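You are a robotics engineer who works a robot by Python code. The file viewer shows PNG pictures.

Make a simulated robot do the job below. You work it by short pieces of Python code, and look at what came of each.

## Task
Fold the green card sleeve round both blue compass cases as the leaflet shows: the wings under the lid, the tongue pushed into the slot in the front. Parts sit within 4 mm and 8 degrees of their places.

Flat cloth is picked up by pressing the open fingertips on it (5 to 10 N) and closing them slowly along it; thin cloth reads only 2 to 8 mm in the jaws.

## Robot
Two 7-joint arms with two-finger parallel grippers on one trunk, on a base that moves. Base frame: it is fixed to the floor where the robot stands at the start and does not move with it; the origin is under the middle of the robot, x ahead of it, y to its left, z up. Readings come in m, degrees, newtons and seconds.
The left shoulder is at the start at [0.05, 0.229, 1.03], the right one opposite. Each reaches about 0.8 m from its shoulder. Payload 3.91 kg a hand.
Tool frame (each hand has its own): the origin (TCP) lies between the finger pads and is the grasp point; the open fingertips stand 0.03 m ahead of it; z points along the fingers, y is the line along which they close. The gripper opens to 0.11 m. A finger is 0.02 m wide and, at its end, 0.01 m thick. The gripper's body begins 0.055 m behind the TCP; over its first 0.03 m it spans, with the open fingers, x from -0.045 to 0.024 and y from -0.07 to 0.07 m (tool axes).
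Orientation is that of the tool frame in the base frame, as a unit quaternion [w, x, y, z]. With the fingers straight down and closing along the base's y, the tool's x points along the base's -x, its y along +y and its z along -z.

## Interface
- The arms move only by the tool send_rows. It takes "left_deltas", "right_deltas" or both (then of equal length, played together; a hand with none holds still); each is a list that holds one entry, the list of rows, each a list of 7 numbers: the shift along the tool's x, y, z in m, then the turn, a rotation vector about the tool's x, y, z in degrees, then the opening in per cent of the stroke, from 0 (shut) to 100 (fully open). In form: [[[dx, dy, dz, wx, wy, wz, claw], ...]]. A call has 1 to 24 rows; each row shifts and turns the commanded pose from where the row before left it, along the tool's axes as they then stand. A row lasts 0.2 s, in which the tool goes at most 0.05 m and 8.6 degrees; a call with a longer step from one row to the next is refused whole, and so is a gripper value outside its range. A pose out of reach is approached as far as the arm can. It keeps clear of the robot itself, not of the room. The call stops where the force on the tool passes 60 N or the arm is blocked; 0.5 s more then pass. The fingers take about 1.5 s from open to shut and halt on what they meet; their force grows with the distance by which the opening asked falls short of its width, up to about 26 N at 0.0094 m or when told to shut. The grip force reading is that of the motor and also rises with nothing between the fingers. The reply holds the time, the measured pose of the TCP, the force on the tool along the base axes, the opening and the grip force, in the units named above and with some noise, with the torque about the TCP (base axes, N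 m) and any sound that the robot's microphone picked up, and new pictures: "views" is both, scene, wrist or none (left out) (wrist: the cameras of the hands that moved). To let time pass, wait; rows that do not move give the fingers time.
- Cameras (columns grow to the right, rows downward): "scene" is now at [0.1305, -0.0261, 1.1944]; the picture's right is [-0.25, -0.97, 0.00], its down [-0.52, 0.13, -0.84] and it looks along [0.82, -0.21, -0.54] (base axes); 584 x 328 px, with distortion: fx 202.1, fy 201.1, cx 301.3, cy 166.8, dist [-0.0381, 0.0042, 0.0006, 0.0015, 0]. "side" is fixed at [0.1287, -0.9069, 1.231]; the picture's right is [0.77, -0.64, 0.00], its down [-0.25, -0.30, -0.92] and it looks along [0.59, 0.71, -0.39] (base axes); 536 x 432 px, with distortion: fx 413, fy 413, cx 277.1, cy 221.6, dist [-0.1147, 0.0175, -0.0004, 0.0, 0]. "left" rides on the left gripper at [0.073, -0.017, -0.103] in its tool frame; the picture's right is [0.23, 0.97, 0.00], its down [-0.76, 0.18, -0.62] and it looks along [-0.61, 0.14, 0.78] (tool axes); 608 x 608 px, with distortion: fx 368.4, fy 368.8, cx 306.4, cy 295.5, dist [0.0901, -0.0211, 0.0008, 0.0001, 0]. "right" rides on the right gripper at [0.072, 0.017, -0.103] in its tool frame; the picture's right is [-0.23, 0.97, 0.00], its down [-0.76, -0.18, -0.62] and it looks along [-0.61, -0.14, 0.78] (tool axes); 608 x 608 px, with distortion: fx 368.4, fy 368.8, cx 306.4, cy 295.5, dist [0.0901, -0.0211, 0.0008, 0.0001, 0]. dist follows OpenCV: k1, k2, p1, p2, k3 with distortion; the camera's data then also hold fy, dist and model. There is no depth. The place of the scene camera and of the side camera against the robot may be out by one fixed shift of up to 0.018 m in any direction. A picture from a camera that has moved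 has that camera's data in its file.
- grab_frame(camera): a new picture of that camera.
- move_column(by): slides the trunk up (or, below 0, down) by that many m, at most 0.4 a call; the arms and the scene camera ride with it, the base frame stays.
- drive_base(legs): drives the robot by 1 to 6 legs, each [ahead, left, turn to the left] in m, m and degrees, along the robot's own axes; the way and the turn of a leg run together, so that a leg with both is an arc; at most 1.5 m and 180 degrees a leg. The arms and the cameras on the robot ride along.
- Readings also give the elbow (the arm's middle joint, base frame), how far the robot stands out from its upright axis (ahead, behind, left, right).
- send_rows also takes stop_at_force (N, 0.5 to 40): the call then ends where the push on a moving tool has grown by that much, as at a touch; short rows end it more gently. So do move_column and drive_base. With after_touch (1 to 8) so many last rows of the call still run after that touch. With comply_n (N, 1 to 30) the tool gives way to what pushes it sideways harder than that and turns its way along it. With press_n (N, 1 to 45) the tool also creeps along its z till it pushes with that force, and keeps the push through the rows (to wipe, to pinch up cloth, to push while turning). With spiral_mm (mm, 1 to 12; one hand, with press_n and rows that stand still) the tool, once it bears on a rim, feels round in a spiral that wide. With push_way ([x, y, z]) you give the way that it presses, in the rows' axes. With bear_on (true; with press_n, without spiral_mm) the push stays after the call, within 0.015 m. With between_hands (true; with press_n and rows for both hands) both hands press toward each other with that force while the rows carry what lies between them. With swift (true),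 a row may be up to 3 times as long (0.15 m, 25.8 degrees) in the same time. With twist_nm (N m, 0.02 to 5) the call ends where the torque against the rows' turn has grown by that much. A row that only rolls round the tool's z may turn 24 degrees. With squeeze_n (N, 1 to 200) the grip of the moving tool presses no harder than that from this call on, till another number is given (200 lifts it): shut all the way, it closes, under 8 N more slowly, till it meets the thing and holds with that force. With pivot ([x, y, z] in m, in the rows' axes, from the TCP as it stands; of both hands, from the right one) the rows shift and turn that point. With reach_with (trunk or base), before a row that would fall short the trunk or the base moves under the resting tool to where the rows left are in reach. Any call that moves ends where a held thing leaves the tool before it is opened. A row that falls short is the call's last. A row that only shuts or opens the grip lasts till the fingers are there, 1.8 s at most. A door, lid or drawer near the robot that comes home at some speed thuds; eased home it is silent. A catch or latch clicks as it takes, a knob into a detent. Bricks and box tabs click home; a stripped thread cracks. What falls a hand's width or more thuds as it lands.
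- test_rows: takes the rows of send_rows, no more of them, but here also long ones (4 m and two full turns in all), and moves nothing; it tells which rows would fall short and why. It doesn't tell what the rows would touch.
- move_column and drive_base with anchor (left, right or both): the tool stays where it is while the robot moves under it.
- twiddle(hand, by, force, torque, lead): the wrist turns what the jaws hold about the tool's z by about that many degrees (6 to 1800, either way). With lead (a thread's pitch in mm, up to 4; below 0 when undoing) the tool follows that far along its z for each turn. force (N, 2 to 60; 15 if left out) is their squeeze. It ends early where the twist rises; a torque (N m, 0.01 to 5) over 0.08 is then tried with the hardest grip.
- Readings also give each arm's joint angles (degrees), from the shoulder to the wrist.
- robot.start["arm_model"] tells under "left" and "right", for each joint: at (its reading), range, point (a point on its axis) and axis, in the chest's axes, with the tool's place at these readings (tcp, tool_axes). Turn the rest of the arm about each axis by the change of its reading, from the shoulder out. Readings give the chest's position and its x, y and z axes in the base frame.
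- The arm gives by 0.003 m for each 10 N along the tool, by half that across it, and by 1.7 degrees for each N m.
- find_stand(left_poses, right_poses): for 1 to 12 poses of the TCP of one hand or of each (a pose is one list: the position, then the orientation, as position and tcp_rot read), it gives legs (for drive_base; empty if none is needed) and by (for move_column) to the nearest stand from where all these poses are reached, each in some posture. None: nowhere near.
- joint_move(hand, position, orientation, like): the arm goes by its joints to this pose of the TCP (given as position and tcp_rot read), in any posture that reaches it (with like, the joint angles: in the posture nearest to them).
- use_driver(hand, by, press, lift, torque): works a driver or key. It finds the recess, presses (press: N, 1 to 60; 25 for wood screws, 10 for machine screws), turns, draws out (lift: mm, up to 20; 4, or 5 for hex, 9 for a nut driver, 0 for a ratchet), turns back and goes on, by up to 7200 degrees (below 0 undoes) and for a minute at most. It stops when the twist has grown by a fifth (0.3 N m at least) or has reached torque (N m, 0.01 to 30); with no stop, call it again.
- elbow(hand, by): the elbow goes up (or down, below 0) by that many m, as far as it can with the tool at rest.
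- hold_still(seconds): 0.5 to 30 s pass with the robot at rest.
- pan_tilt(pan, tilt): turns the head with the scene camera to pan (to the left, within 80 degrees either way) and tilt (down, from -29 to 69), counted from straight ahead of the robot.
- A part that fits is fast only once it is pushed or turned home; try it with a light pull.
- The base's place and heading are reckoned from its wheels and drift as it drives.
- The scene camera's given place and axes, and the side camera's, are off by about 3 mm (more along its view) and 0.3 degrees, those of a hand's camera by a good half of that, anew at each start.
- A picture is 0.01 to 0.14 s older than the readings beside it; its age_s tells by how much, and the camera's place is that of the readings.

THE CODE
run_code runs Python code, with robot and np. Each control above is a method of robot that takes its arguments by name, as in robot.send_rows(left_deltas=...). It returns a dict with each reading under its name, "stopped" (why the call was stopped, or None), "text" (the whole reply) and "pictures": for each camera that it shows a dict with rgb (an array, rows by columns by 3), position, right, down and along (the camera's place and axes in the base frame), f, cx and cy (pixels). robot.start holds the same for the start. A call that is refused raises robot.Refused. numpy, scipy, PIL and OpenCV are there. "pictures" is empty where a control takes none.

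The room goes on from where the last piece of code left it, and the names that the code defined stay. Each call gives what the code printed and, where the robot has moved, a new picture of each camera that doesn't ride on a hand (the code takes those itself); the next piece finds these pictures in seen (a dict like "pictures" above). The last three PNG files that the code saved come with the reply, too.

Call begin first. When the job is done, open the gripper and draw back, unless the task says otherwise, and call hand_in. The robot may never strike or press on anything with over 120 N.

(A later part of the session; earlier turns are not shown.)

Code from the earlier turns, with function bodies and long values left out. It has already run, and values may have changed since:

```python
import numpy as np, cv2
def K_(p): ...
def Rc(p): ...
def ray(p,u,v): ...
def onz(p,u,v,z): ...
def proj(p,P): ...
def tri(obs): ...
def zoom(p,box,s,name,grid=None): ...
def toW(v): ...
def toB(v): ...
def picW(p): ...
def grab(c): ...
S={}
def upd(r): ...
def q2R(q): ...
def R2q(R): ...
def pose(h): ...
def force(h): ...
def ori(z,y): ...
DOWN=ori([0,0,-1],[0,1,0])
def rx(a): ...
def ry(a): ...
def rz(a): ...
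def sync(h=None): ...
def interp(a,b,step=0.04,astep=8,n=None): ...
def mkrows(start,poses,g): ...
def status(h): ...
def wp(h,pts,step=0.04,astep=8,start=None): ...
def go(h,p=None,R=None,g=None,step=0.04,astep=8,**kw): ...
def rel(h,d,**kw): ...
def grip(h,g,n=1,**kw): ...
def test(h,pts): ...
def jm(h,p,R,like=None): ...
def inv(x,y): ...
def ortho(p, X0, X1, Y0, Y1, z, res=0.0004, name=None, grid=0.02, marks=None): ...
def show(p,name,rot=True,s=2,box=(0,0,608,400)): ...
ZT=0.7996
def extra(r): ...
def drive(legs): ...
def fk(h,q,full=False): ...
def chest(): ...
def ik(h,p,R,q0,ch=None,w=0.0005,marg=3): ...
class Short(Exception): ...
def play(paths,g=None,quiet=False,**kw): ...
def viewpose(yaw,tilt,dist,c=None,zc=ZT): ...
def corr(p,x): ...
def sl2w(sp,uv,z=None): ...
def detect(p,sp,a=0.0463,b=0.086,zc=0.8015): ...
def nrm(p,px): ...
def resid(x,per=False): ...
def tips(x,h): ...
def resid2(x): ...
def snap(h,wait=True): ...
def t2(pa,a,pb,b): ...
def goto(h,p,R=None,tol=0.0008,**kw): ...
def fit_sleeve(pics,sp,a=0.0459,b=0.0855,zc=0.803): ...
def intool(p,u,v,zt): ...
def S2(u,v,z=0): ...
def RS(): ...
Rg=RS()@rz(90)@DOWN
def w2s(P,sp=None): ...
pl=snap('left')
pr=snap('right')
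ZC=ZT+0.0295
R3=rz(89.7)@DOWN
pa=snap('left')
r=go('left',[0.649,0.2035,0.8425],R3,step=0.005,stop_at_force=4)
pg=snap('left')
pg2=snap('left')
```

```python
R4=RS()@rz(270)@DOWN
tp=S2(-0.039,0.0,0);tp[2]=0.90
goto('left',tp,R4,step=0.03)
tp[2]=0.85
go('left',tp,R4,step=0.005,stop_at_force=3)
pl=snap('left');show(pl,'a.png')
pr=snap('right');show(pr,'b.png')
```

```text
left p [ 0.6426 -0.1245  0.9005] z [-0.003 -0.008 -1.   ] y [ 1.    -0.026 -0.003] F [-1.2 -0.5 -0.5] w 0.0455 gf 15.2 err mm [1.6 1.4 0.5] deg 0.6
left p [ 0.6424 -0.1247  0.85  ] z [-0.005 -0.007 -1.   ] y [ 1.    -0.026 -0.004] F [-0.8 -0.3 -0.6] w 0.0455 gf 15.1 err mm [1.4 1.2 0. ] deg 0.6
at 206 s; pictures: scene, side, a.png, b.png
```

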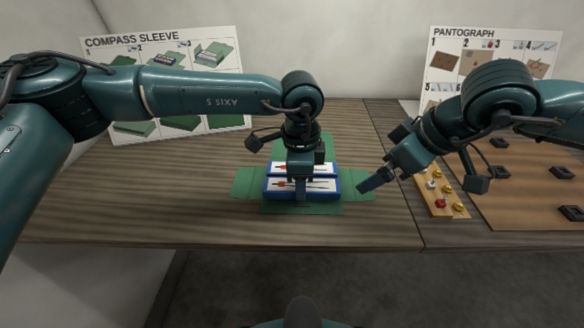

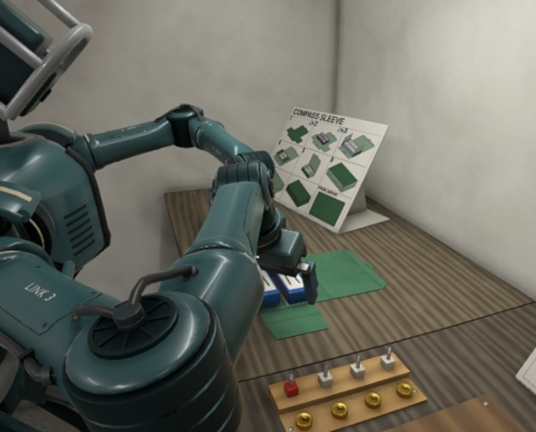

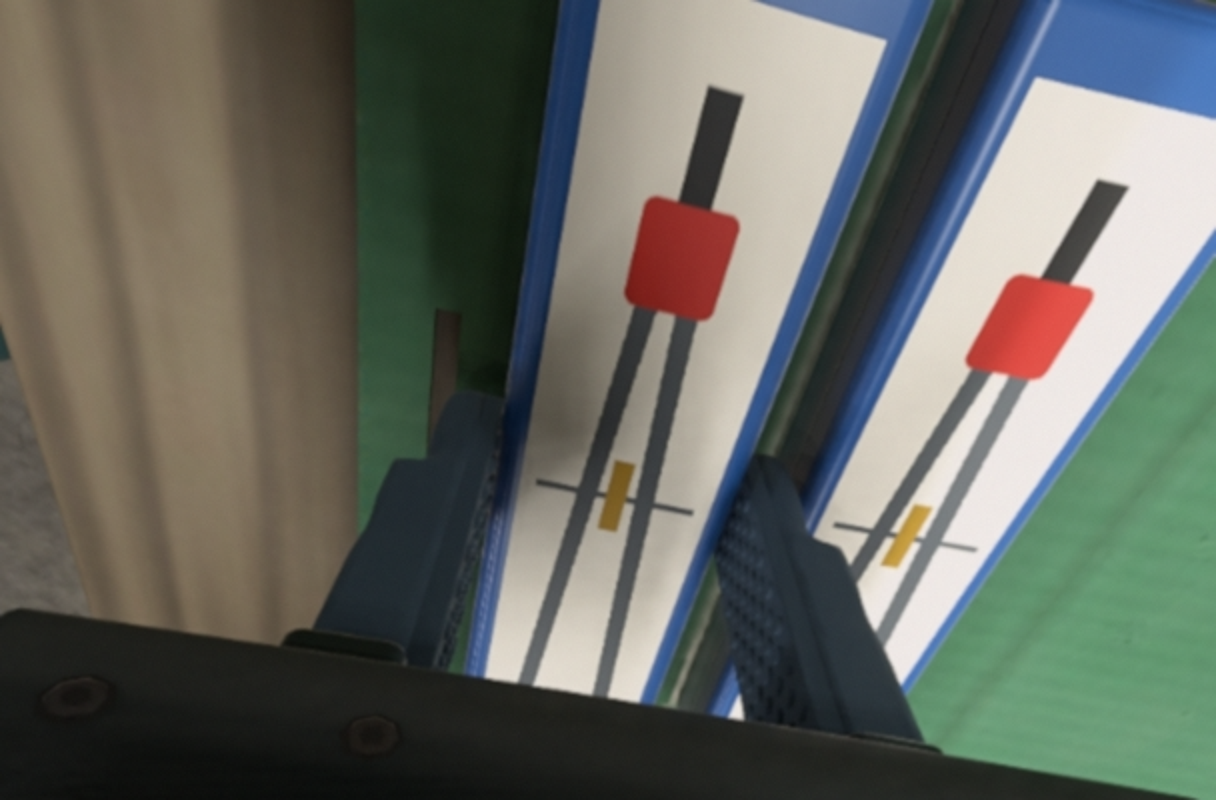

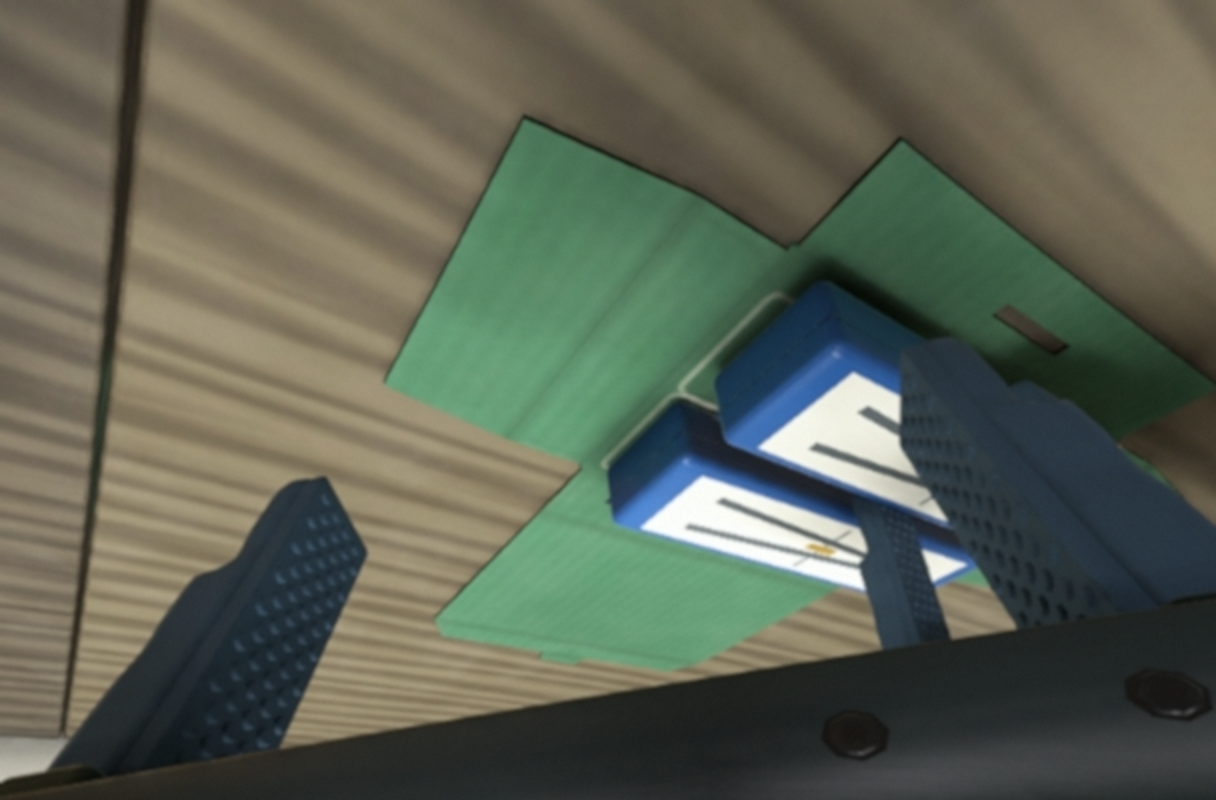

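```python
a=onz(pl,886/2,40/2,0.8305+0.0065);b=onz(pl,1036/2,77/2,0.8305);print(w2s(a),w2s(b))
dv=w2s(b)[1]-w2s(a)[1];print(dv)
rel('left',[-0.001,np.clip(dv,-0.003,0.003),0])
rel('left',[0,0,-0.012],step=0.001,stop_at_force=3)
grip('left',45.5,2)
rel('left',[0,0,0.035],step=0.005)
rel('left',[0,0,0.03],g=100)
grip('left',100)
pl=snap('left');show(pl,'a.png')
pr=snap('right');show(pr,'b.png')
ZC=0.8310
ortho(pl,0.57,0.76,-0.24,0.0,ZC,res=0.00025,name='c.png',grid=0.01)
```

```text
[-0.0193  0.0748  0.0374] [0.0037 0.0752 0.0309]
0.0003862909531392733
left p [ 0.6418 -0.1241  0.8513] z [-0.005 -0.007 -1.   ] y [ 1.    -0.026 -0.004] F [-0.4  0.3 -0.8] w 0.0455 gf 15.3 err mm [1.8 1.5 1.3] deg 0.6
   >> stopped in row 9 (left hand): the force on the tool changed by as much as was asked; the commanded pose now lies on the row's line, as far along as the tool got
left p [ 0.6423 -0.1238  0.8443] z [ 0.  0. -1.] y [ 1.    -0.026  0.   ] F [-0.5 -0.2  0.5] w 0.0455 gf 15.2 err mm [2.3 1.8 0. ] deg 0.4
left p [ 0.6422 -0.1238  0.8443] z [ 0.  0. -1.] y [ 1.    -0.026  0.   ] F [ 0.2 -0.8  0.5] w 0.0505 gf 0.1 err mm [2.2 1.7 0. ] deg 0.4
left p [ 0.6409 -0.1231  0.8794] z [ 0.  0. -1.] y [ 1.    -0.026  0.   ] F [-0.2  0.2  0.5] w 0.0505 gf 0.0 err mm [0.9 2.5 0.1] deg 0.4
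left p [ 0.6404 -0.1245  0.9105] z [ 0.002 -0.001 -1.   ] y [ 1.    -0.026  0.002] F [ 0.9  0.4 -0.8] w 0.1098 gf 0.0 err mm [0.4 1.  1.2] deg 0.4
left p [ 0.6404 -0.1245  0.9104] z [ 0.002 -0.001 -1.   ] y [ 1.    -0.026  0.002] F [0.3 0.3 0. ] w 0.1098 gf 0.2 err mm [0.4 1.  1.1] deg 0.4
at 214 s; pictures: scene, side, a.png, b.png, c.png
```

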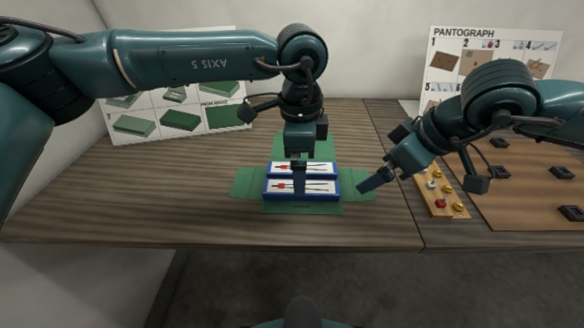

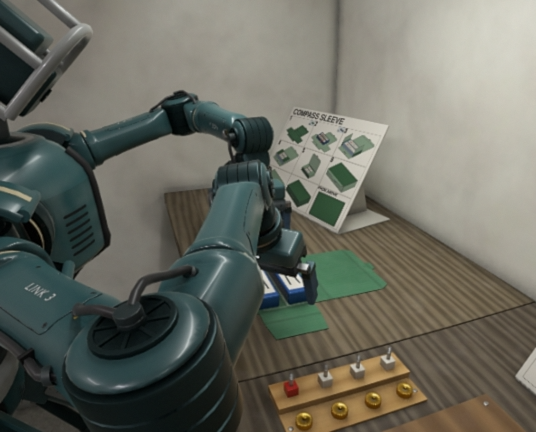

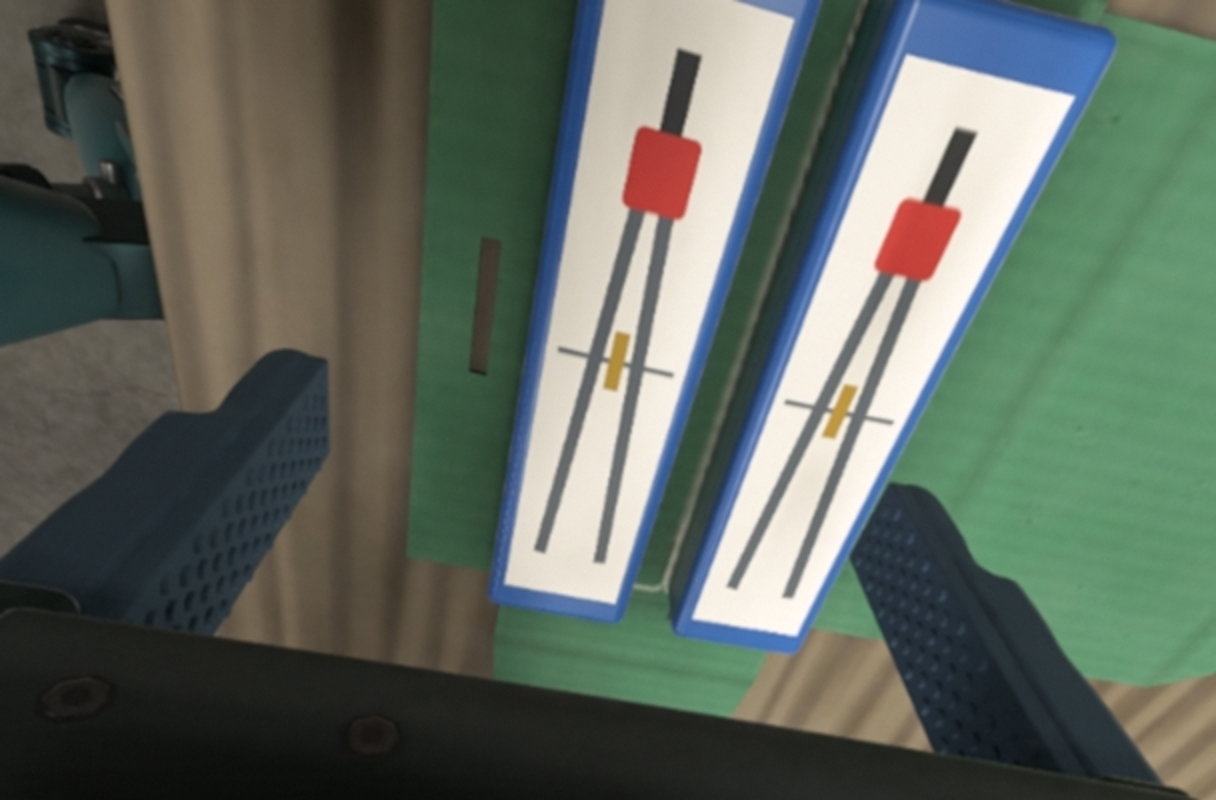

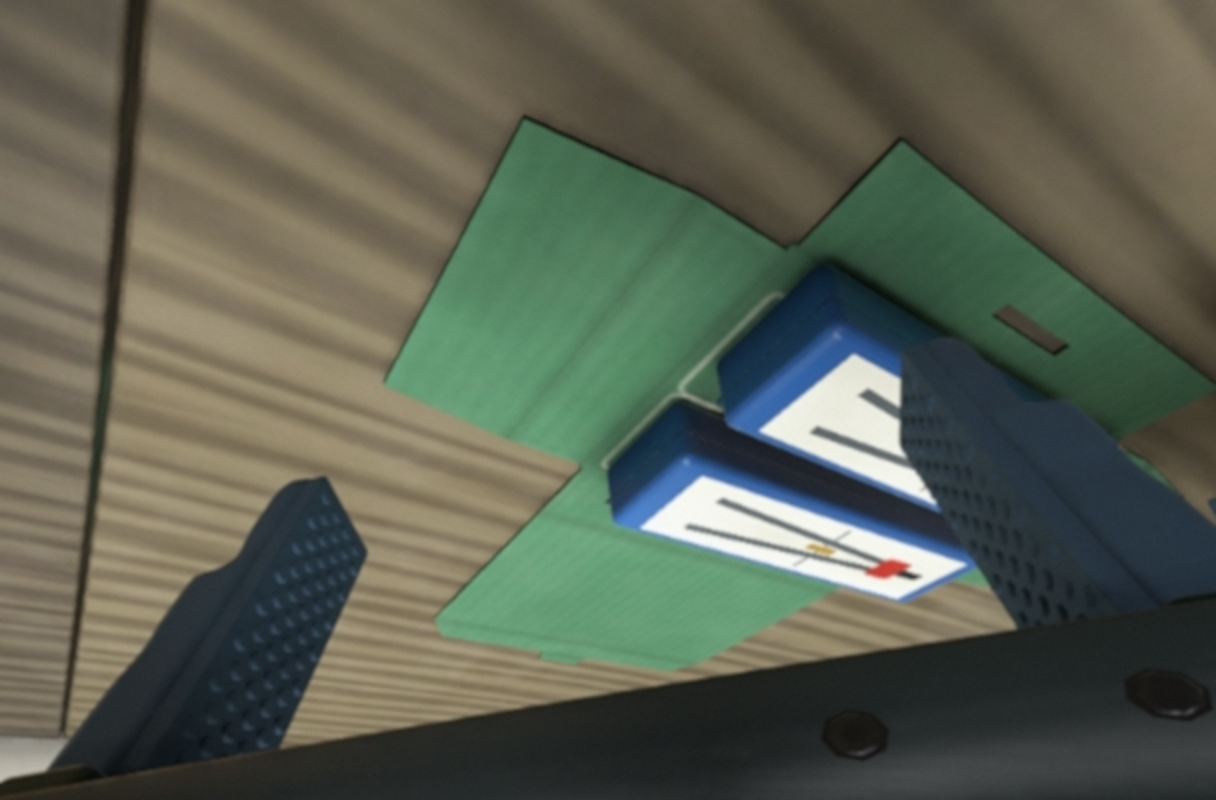

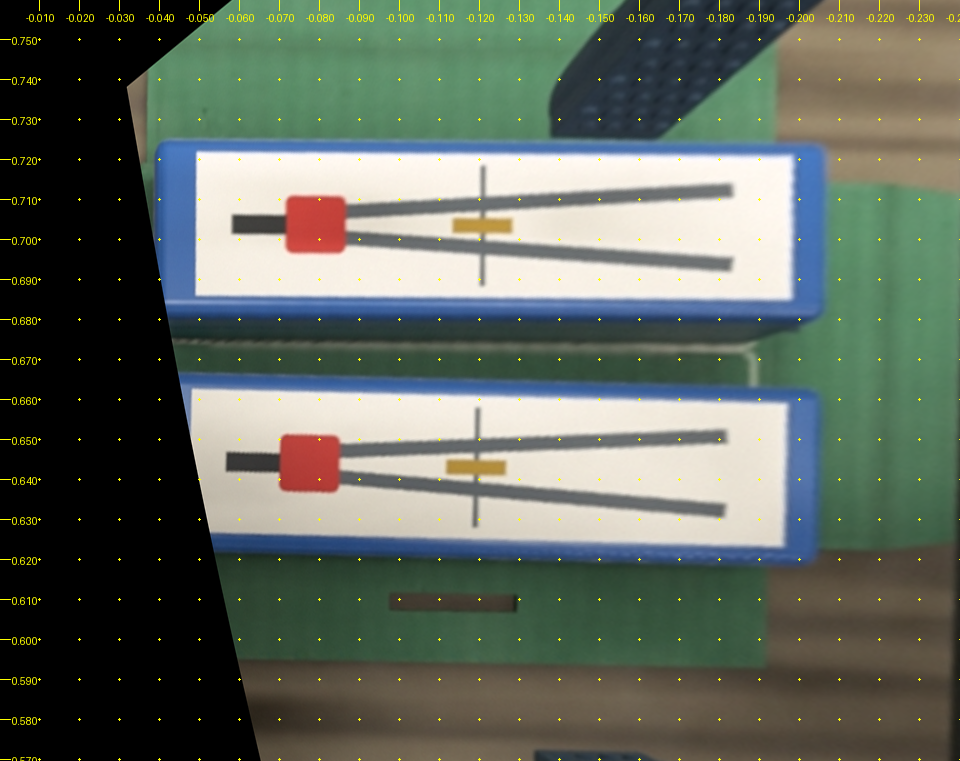

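```python
go('right',[0.58,-0.40,0.98],DOWN)
play({'left':wp('left',[([0.62,-0.125,0.93],rz(180)@DOWN),([0.60,-0.125,0.92],rz(90)@DOWN),([0.60,-0.125,0.90],RS()@DOWN)])})
RD=RS()@DOWN
tp=S2(-0.080,0,0);tp[2]=0.84
goto('left',tp,RD,step=0.015)
tp=S2(-0.058,0,0);tp[2]=0.84
go('left',tp,RD,step=0.002)
pl=snap('left');show(pl,'a.png')
ortho(pl,0.57,0.76,-0.24,0.0,ZC,res=0.00025,name='c.png',grid=0.01)
```

```text
right p [ 0.5792 -0.4001  0.9803] z [ 0.009  0.004 -1.   ] y [-0.002  1.     0.004] F [-0.2  0.7 -0.6] w 0.1101 gf 0.1 err mm [-0.8 -0.1  0.3] deg 0.6
left p [ 0.6026 -0.1229  0.8997] z [-0.003 -0.005 -1.   ] y [ 0.022  1.    -0.005] F [-0.2 -0.9  0.3] w 0.1098 gf 0.0 err mm [ 2.6  2.1 -0.3] deg 0.4
left p [ 0.601  -0.1248  0.8406] z [ 0.008  0.003 -1.   ] y [0.014 1.    0.003] F [0.1 0.6 0. ] w 0.1098 gf 0.1 err mm [1.  0.3 0.6] deg 0.6
left p [ 0.6217 -0.1254  0.8399] z [ 0.008  0.003 -1.   ] y [0.014 1.    0.003] F [-1.1  0.7  0. ] w 0.1098 gf 0.0 err mm [-0.3  0.2 -0.1] deg 0.6
at 230 s; pictures: scene, side, a.png, c.png
```

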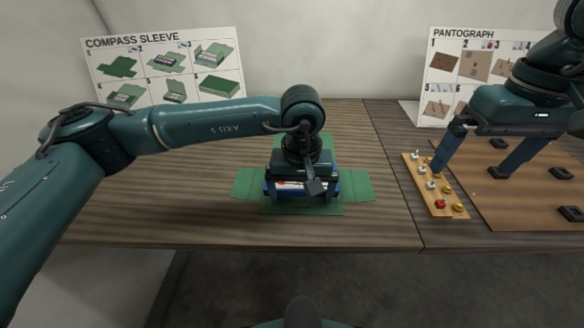

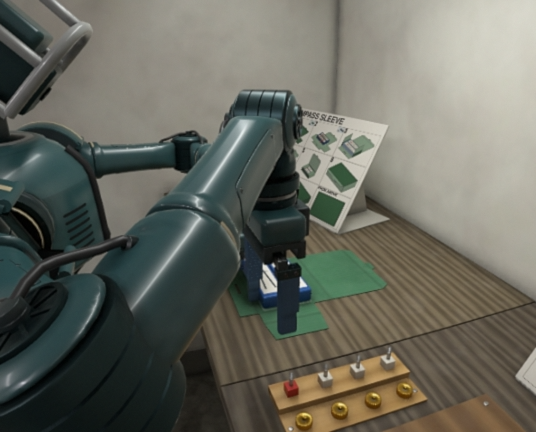

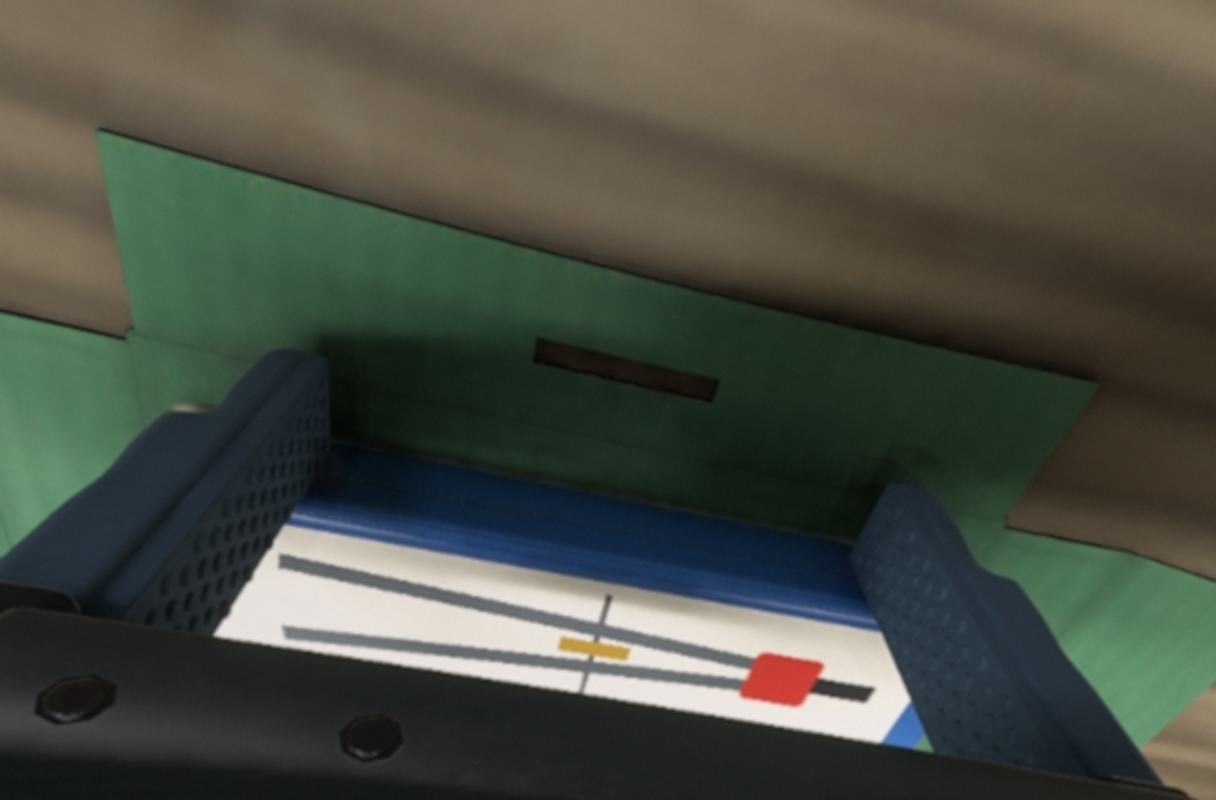

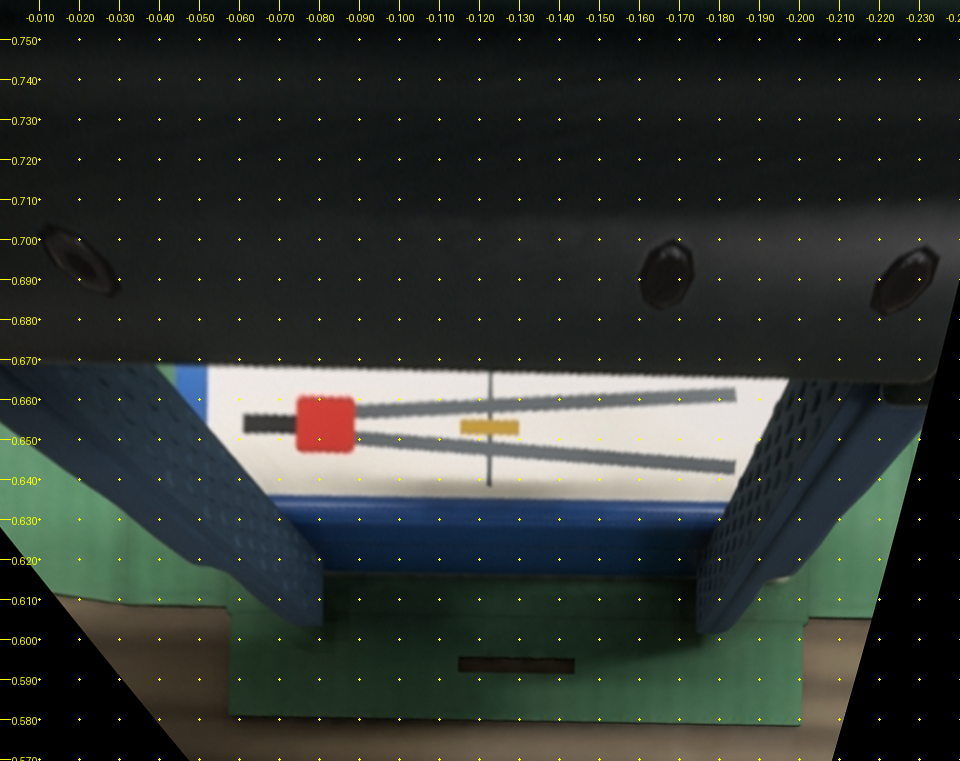

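```python
rel('left',[0.0033,0,0],step=0.001)
rel('left',[-0.008,0,0],step=0.004)
rel('left',[0,0,0.05])
goto('left',[0.66,-0.127,0.96],RD)
pl=snap('left');show(pl,'a.png')
ortho(pl,0.57,0.80,-0.31,0.06,0.8025,res=0.00025,name='b.png',grid=0.01)
ortho(pl,0.57,0.80,-0.31,0.06,ZC,res=0.00025,name='c.png',grid=0.01)
```

```text
left p [ 0.6244 -0.1253  0.8403] z [ 0.008  0.003 -1.   ] y [0.014 1.    0.003] F [-1.1 -0.2 -0.9] w 0.1098 gf 0.0 err mm [-0.9  0.3  0.3] deg 0.6
left p [ 0.6182 -0.1253  0.8402] z [ 0.01   0.004 -1.   ] y [0.014 1.    0.004] F [-0.1 -0.1 -1. ] w 0.1098 gf 0.1 err mm [0.9 0.3 0.2] deg 0.6
left p [ 0.6175 -0.1273  0.8908] z [ 0.008  0.003 -1.   ] y [0.014 1.    0.003] F [ 0.5 -0.5 -0.6] w 0.1098 gf 0.1 err mm [ 0.2 -1.7  0.8] deg 0.6
left p [ 0.6601 -0.1269  0.959 ] z [ 0.    -0.002 -1.   ] y [ 0.022  1.    -0.002] F [ 0.5 -0.6  0.2] w 0.1098 gf 0.0 err mm [ 0.1  0.1 -1. ] deg 0.2
at 235 s; pictures: scene, side, a.png, b.png, c.png
```

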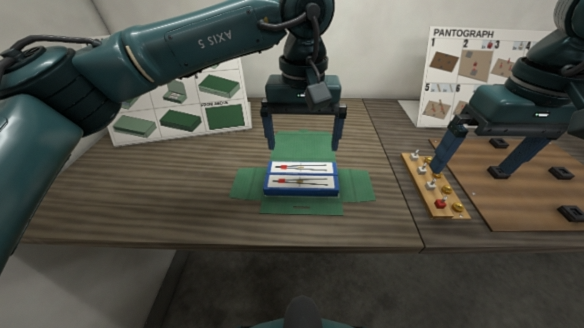

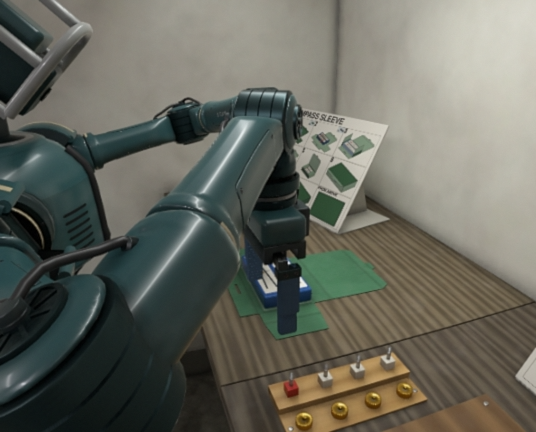

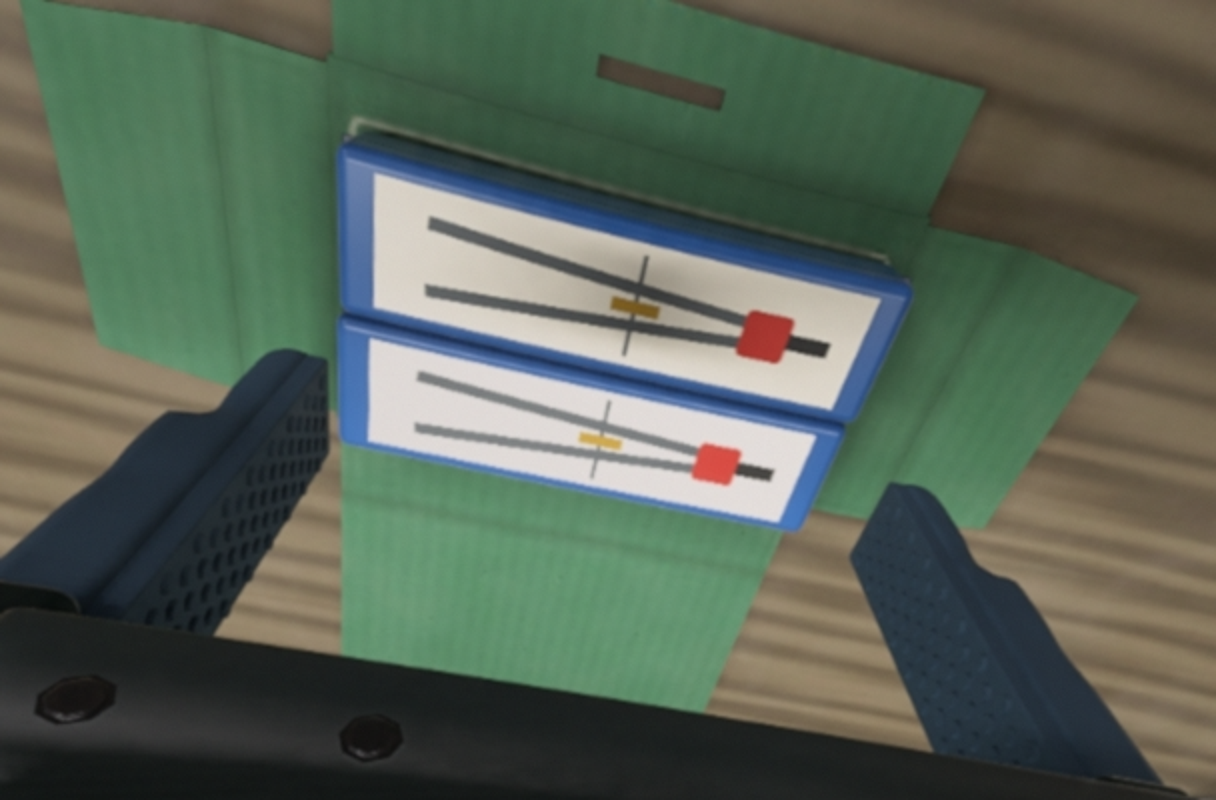

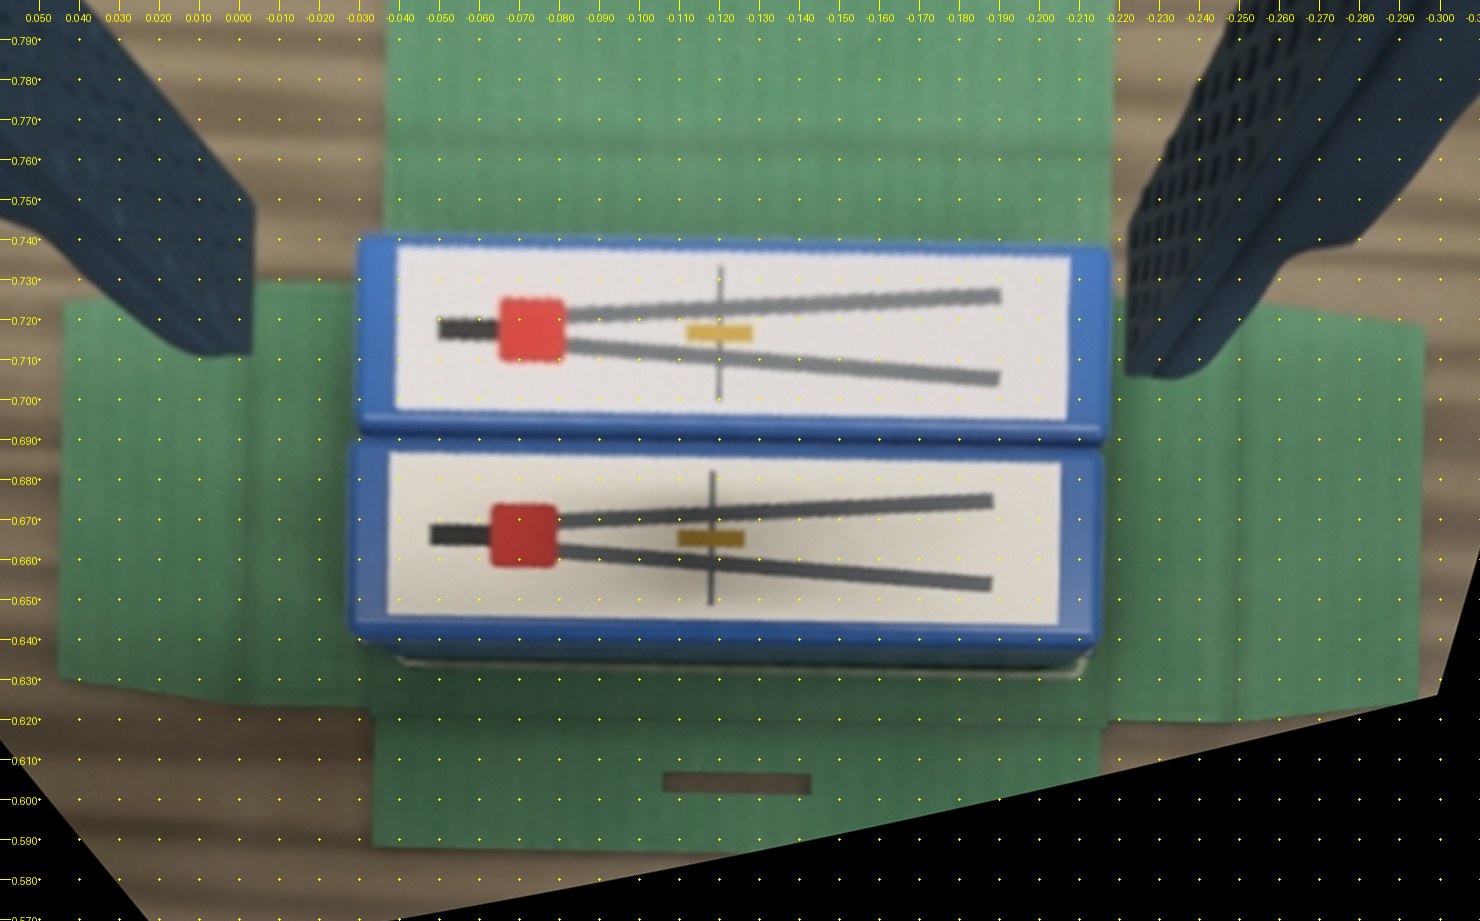

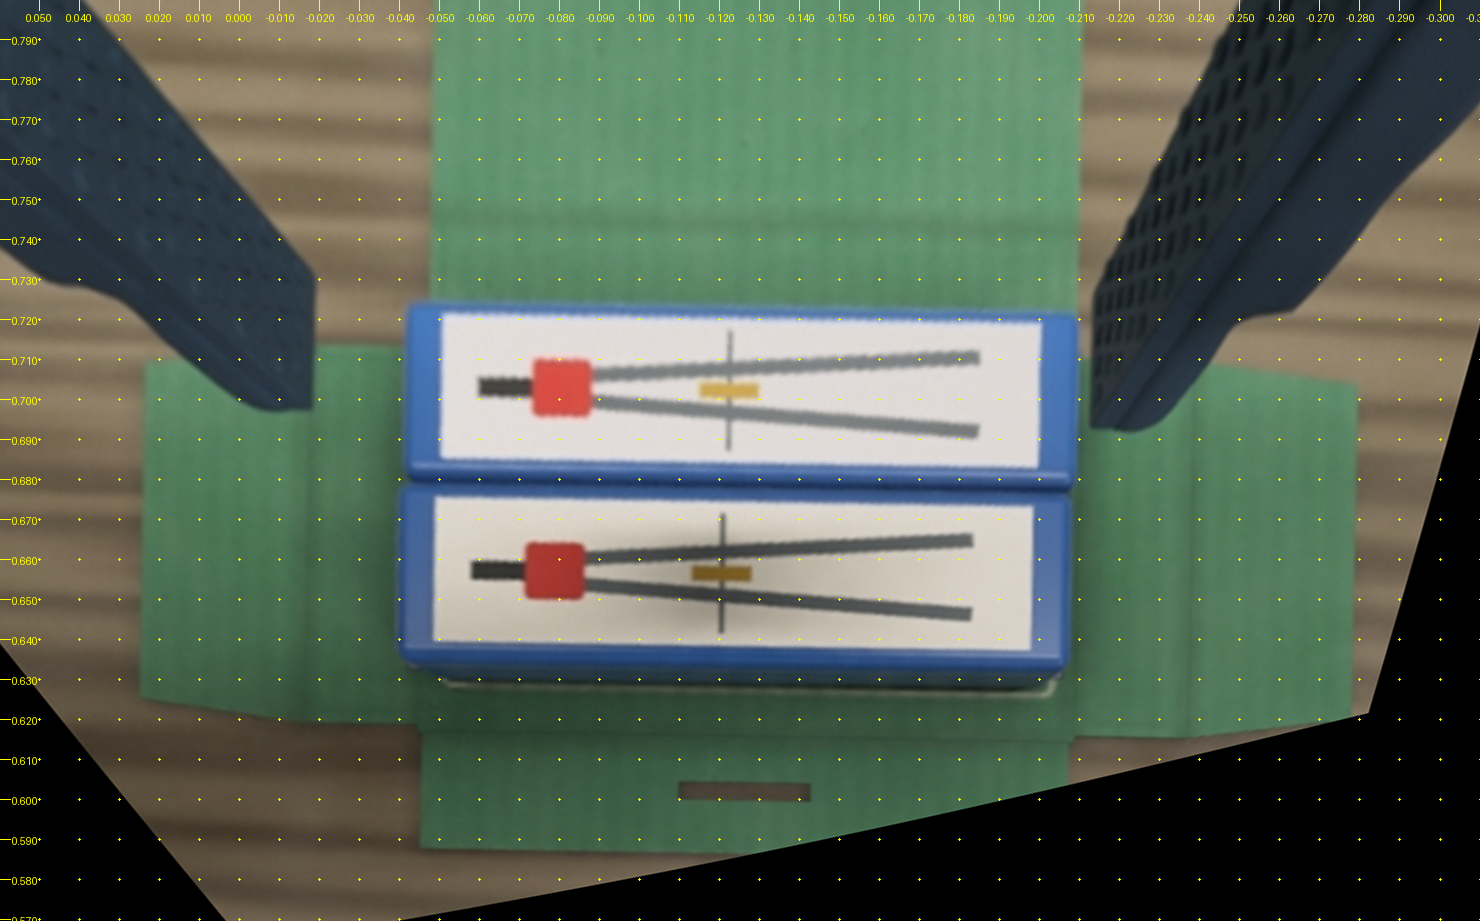

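```python
SP=np.array([0.679,-0.1258,np.radians(-1.0)])
def T(tip,R,off=(0,0,0.03)):
    # TCP such that tool point off lies at world point tip
    return np.array(tip,float)-R@np.array(off,float)
# left: yaw 270, leaning outward (to +Y) by 20 deg
RL=RS()@rx(-20)@rz(270)@DOWN;print(RL.round(2))
play({'left':wp('left',[([0.66,-0.06,0.94],rz(90)@DOWN),([0.66,-0.05,0.93],rz(180)@DOWN),(T(S2(0,0.06,0.06),RL),RL)])},g={'left':33})
RR=RS()@rz(90)@DOWN
play({'right':wp('right',[([0.62,-0.36,0.96],rz(-90)@DOWN),([0.64,-0.33,0.95],rz(-180)@DOWN),(T(S2(-0.0035,-0.160,0.07),RR),RR)])})
print(S['left_joint angles'],S['right_joint angles'])
goto('right',T(S2(-0.0035,-0.160,0.02),RR),RR,step=0.015)
pr=snap('right');show(pr,'a.png')
pl=snap('left');show(pl,'b.png')
ortho(pr,0.60,0.76,-0.34,-0.16,0.802,res=0.0002,name='c.png',grid=0.01)
```

```text
[[ 0.02  1.   -0.01]
 [ 0.94 -0.02 -0.34]
 [-0.34  0.   -0.94]]
left p [ 0.6803 -0.0559  0.8885] z [-0.01  -0.344 -0.939] y [ 1.    -0.023 -0.002] F [-1.2 -1.  -0.4] w 0.0361 gf 0.0 err mm [ 0.  -0.4  0.7] deg 0.3
right p [ 0.6743 -0.2859  0.8998] z [ 0.004 -0.001 -1.   ] y [-1.     0.015 -0.004] F [ 0.2 -1.1  0. ] w 0.1101 gf 0.2 err mm [ 1.6 -0.1  0.2] deg 0.3
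[101.6, 35.4, -97.9, 99.5, -70.8, 70.0, 149.4] [120.9, 36.2, -118.7, 102.8, -67.8, 76.3, 148.8]
right p [ 0.6725 -0.2863  0.85  ] z [ 0.004 -0.001 -1.   ] y [-1.     0.019 -0.004] F [-0.7 -0.5  0.2] w 0.1101 gf 0.0 err mm [-0.2 -0.6  0.4] deg 0.3
at 254 s; pictures: scene, side, a.png, b.png, c.png
```

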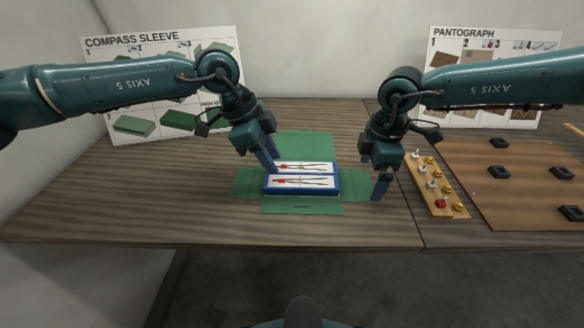

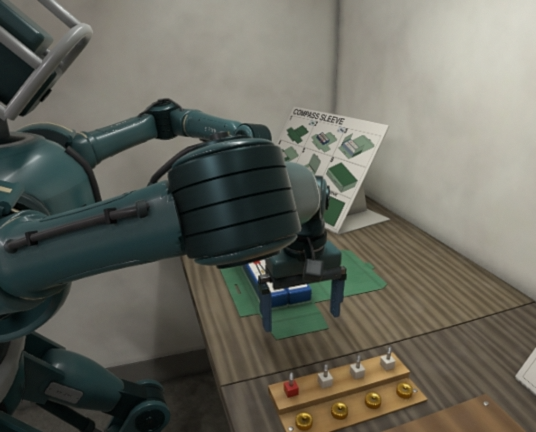

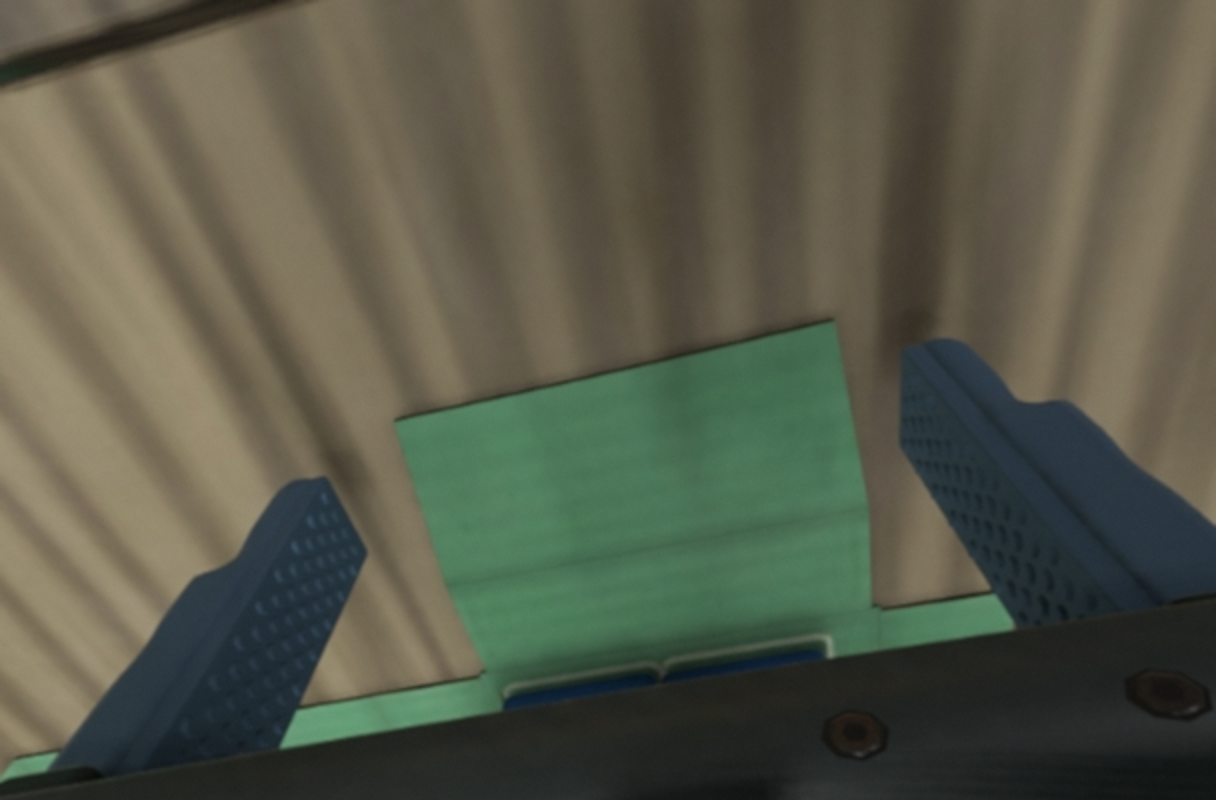

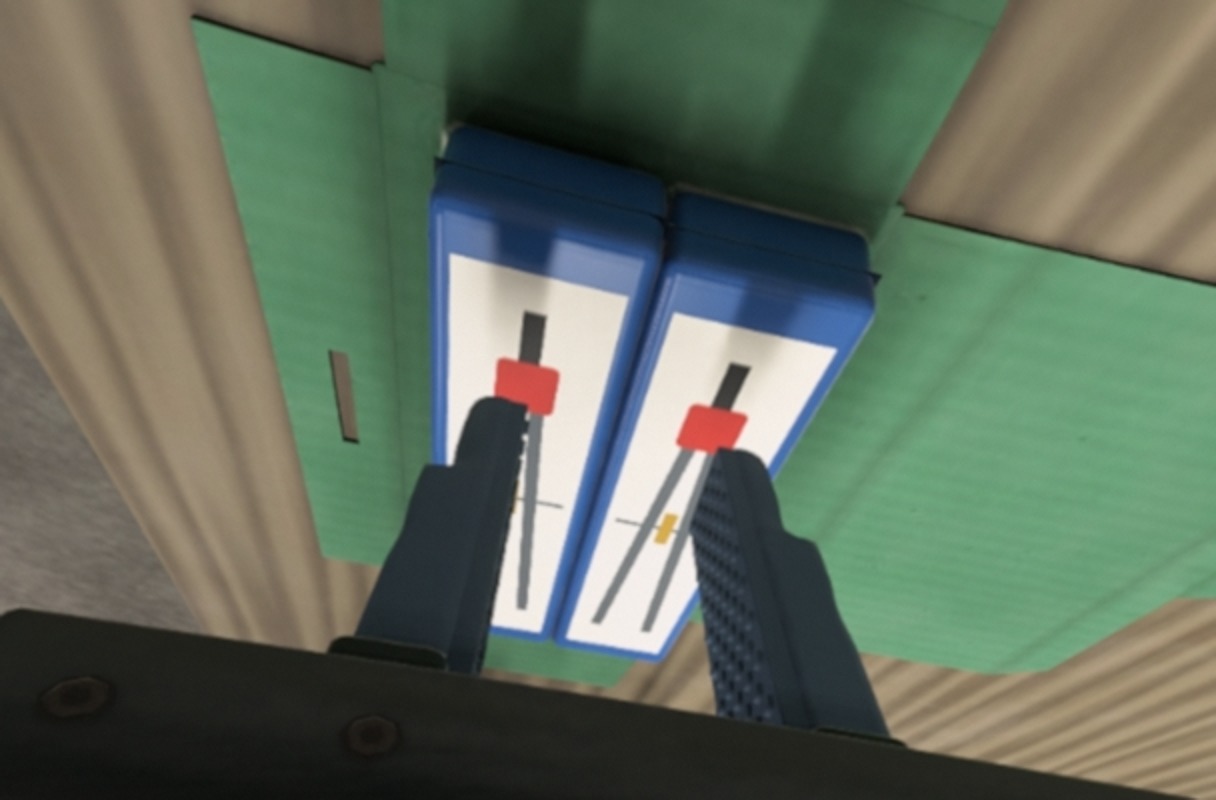

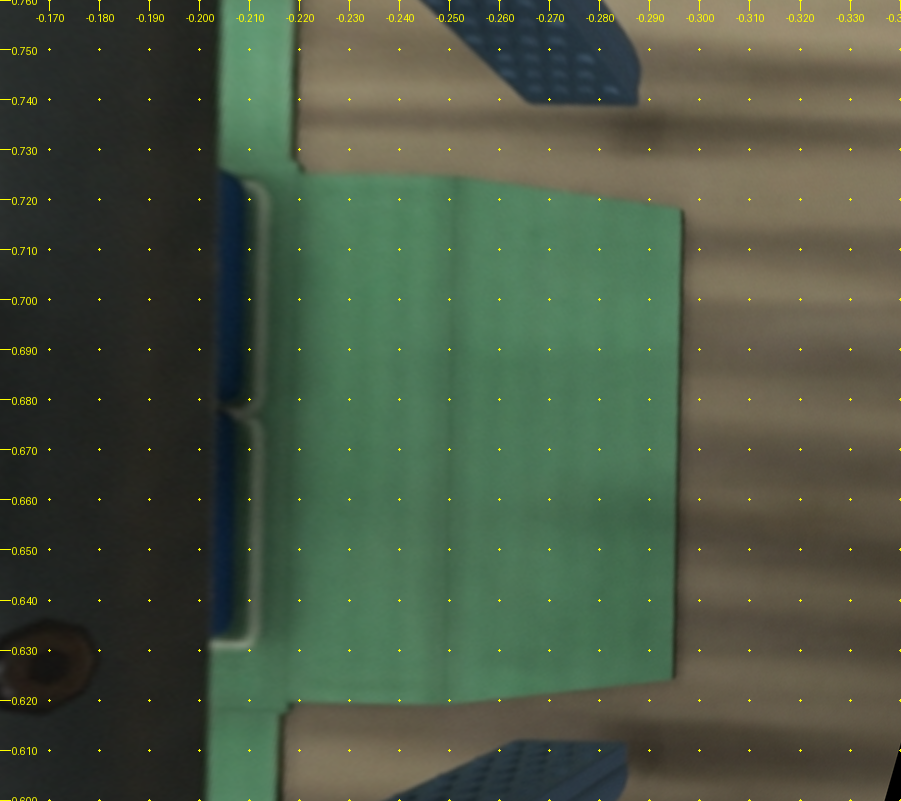

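```python
def reds(p,z=ZC):
    im=p['rgb'].astype(int);m=((im[:,:,0]>im[:,:,1]*1.9)&(im[:,:,0]>im[:,:,2]*1.9)&(im[:,:,0]>70)).astype('u1')
    n,lab,st,cen=cv2.connectedComponentsWithStats(m);out=[]
    for i in range(1,n):
        if st[i,4]>40:
            vs,us=np.nonzero(lab==i);N=nrm(p,np.c_[us,vs])@Rc(p).T;o=p['position'];P=o+N*((z-o[2])/N[:,2])[:,None]
            q=w2s(P);out.append(((q.max(0)+q.min(0))/2)[:2]*1000)
    return np.array(sorted(out,key=lambda a:a[0])).round(1).tolist()
E=(-0.0095,0,0.03)
print(reds(pl))
go('left',T(S2(0,0.10,0.05),RL,E),RL,quiet=True)
goto('left',T(S2(0,0.092,0.016),RL,E),RL,step=0.01)
for v in(0.088,0.086,0.085,0.084):
    go('left',T(S2(0,v,0.016),RL,E),RL,step=0.001,quiet=True)
    p=snap('left');s=snap('scene',False);print(v,w2s(p['tcp'][0]+p['tcp'][1]@np.array(E)),reds(p))
show(p,'a.png')
```

```text
[[-20.6, 48.5], [25.1, 47.6]]
left p [ 0.6808 -0.0142  0.8402] z [-0.007 -0.342 -0.94 ] y [ 1.    -0.017 -0.002] F [-0.7 -0.6  0.2] w 0.0361 gf 0.1 err mm [-0.2  0.4 -0.3] deg 0.1
0.088 [0.0015 0.0896 0.0168] [[-16.7, 52.5], [23.4, 52.0]]
0.086 [0.001  0.0872 0.0152] [[-15.2, 48.9], [25.6, 48.8]]
0.085 [0.001  0.0857 0.0168] [[-16.9, 48.5], [23.9, 49.0]]
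0.084 [0.0011 0.0842 0.0153] [[-15.2, 46.1], [26.0, 46.8]]
at 261 s; pictures: scene, side, a.png
```

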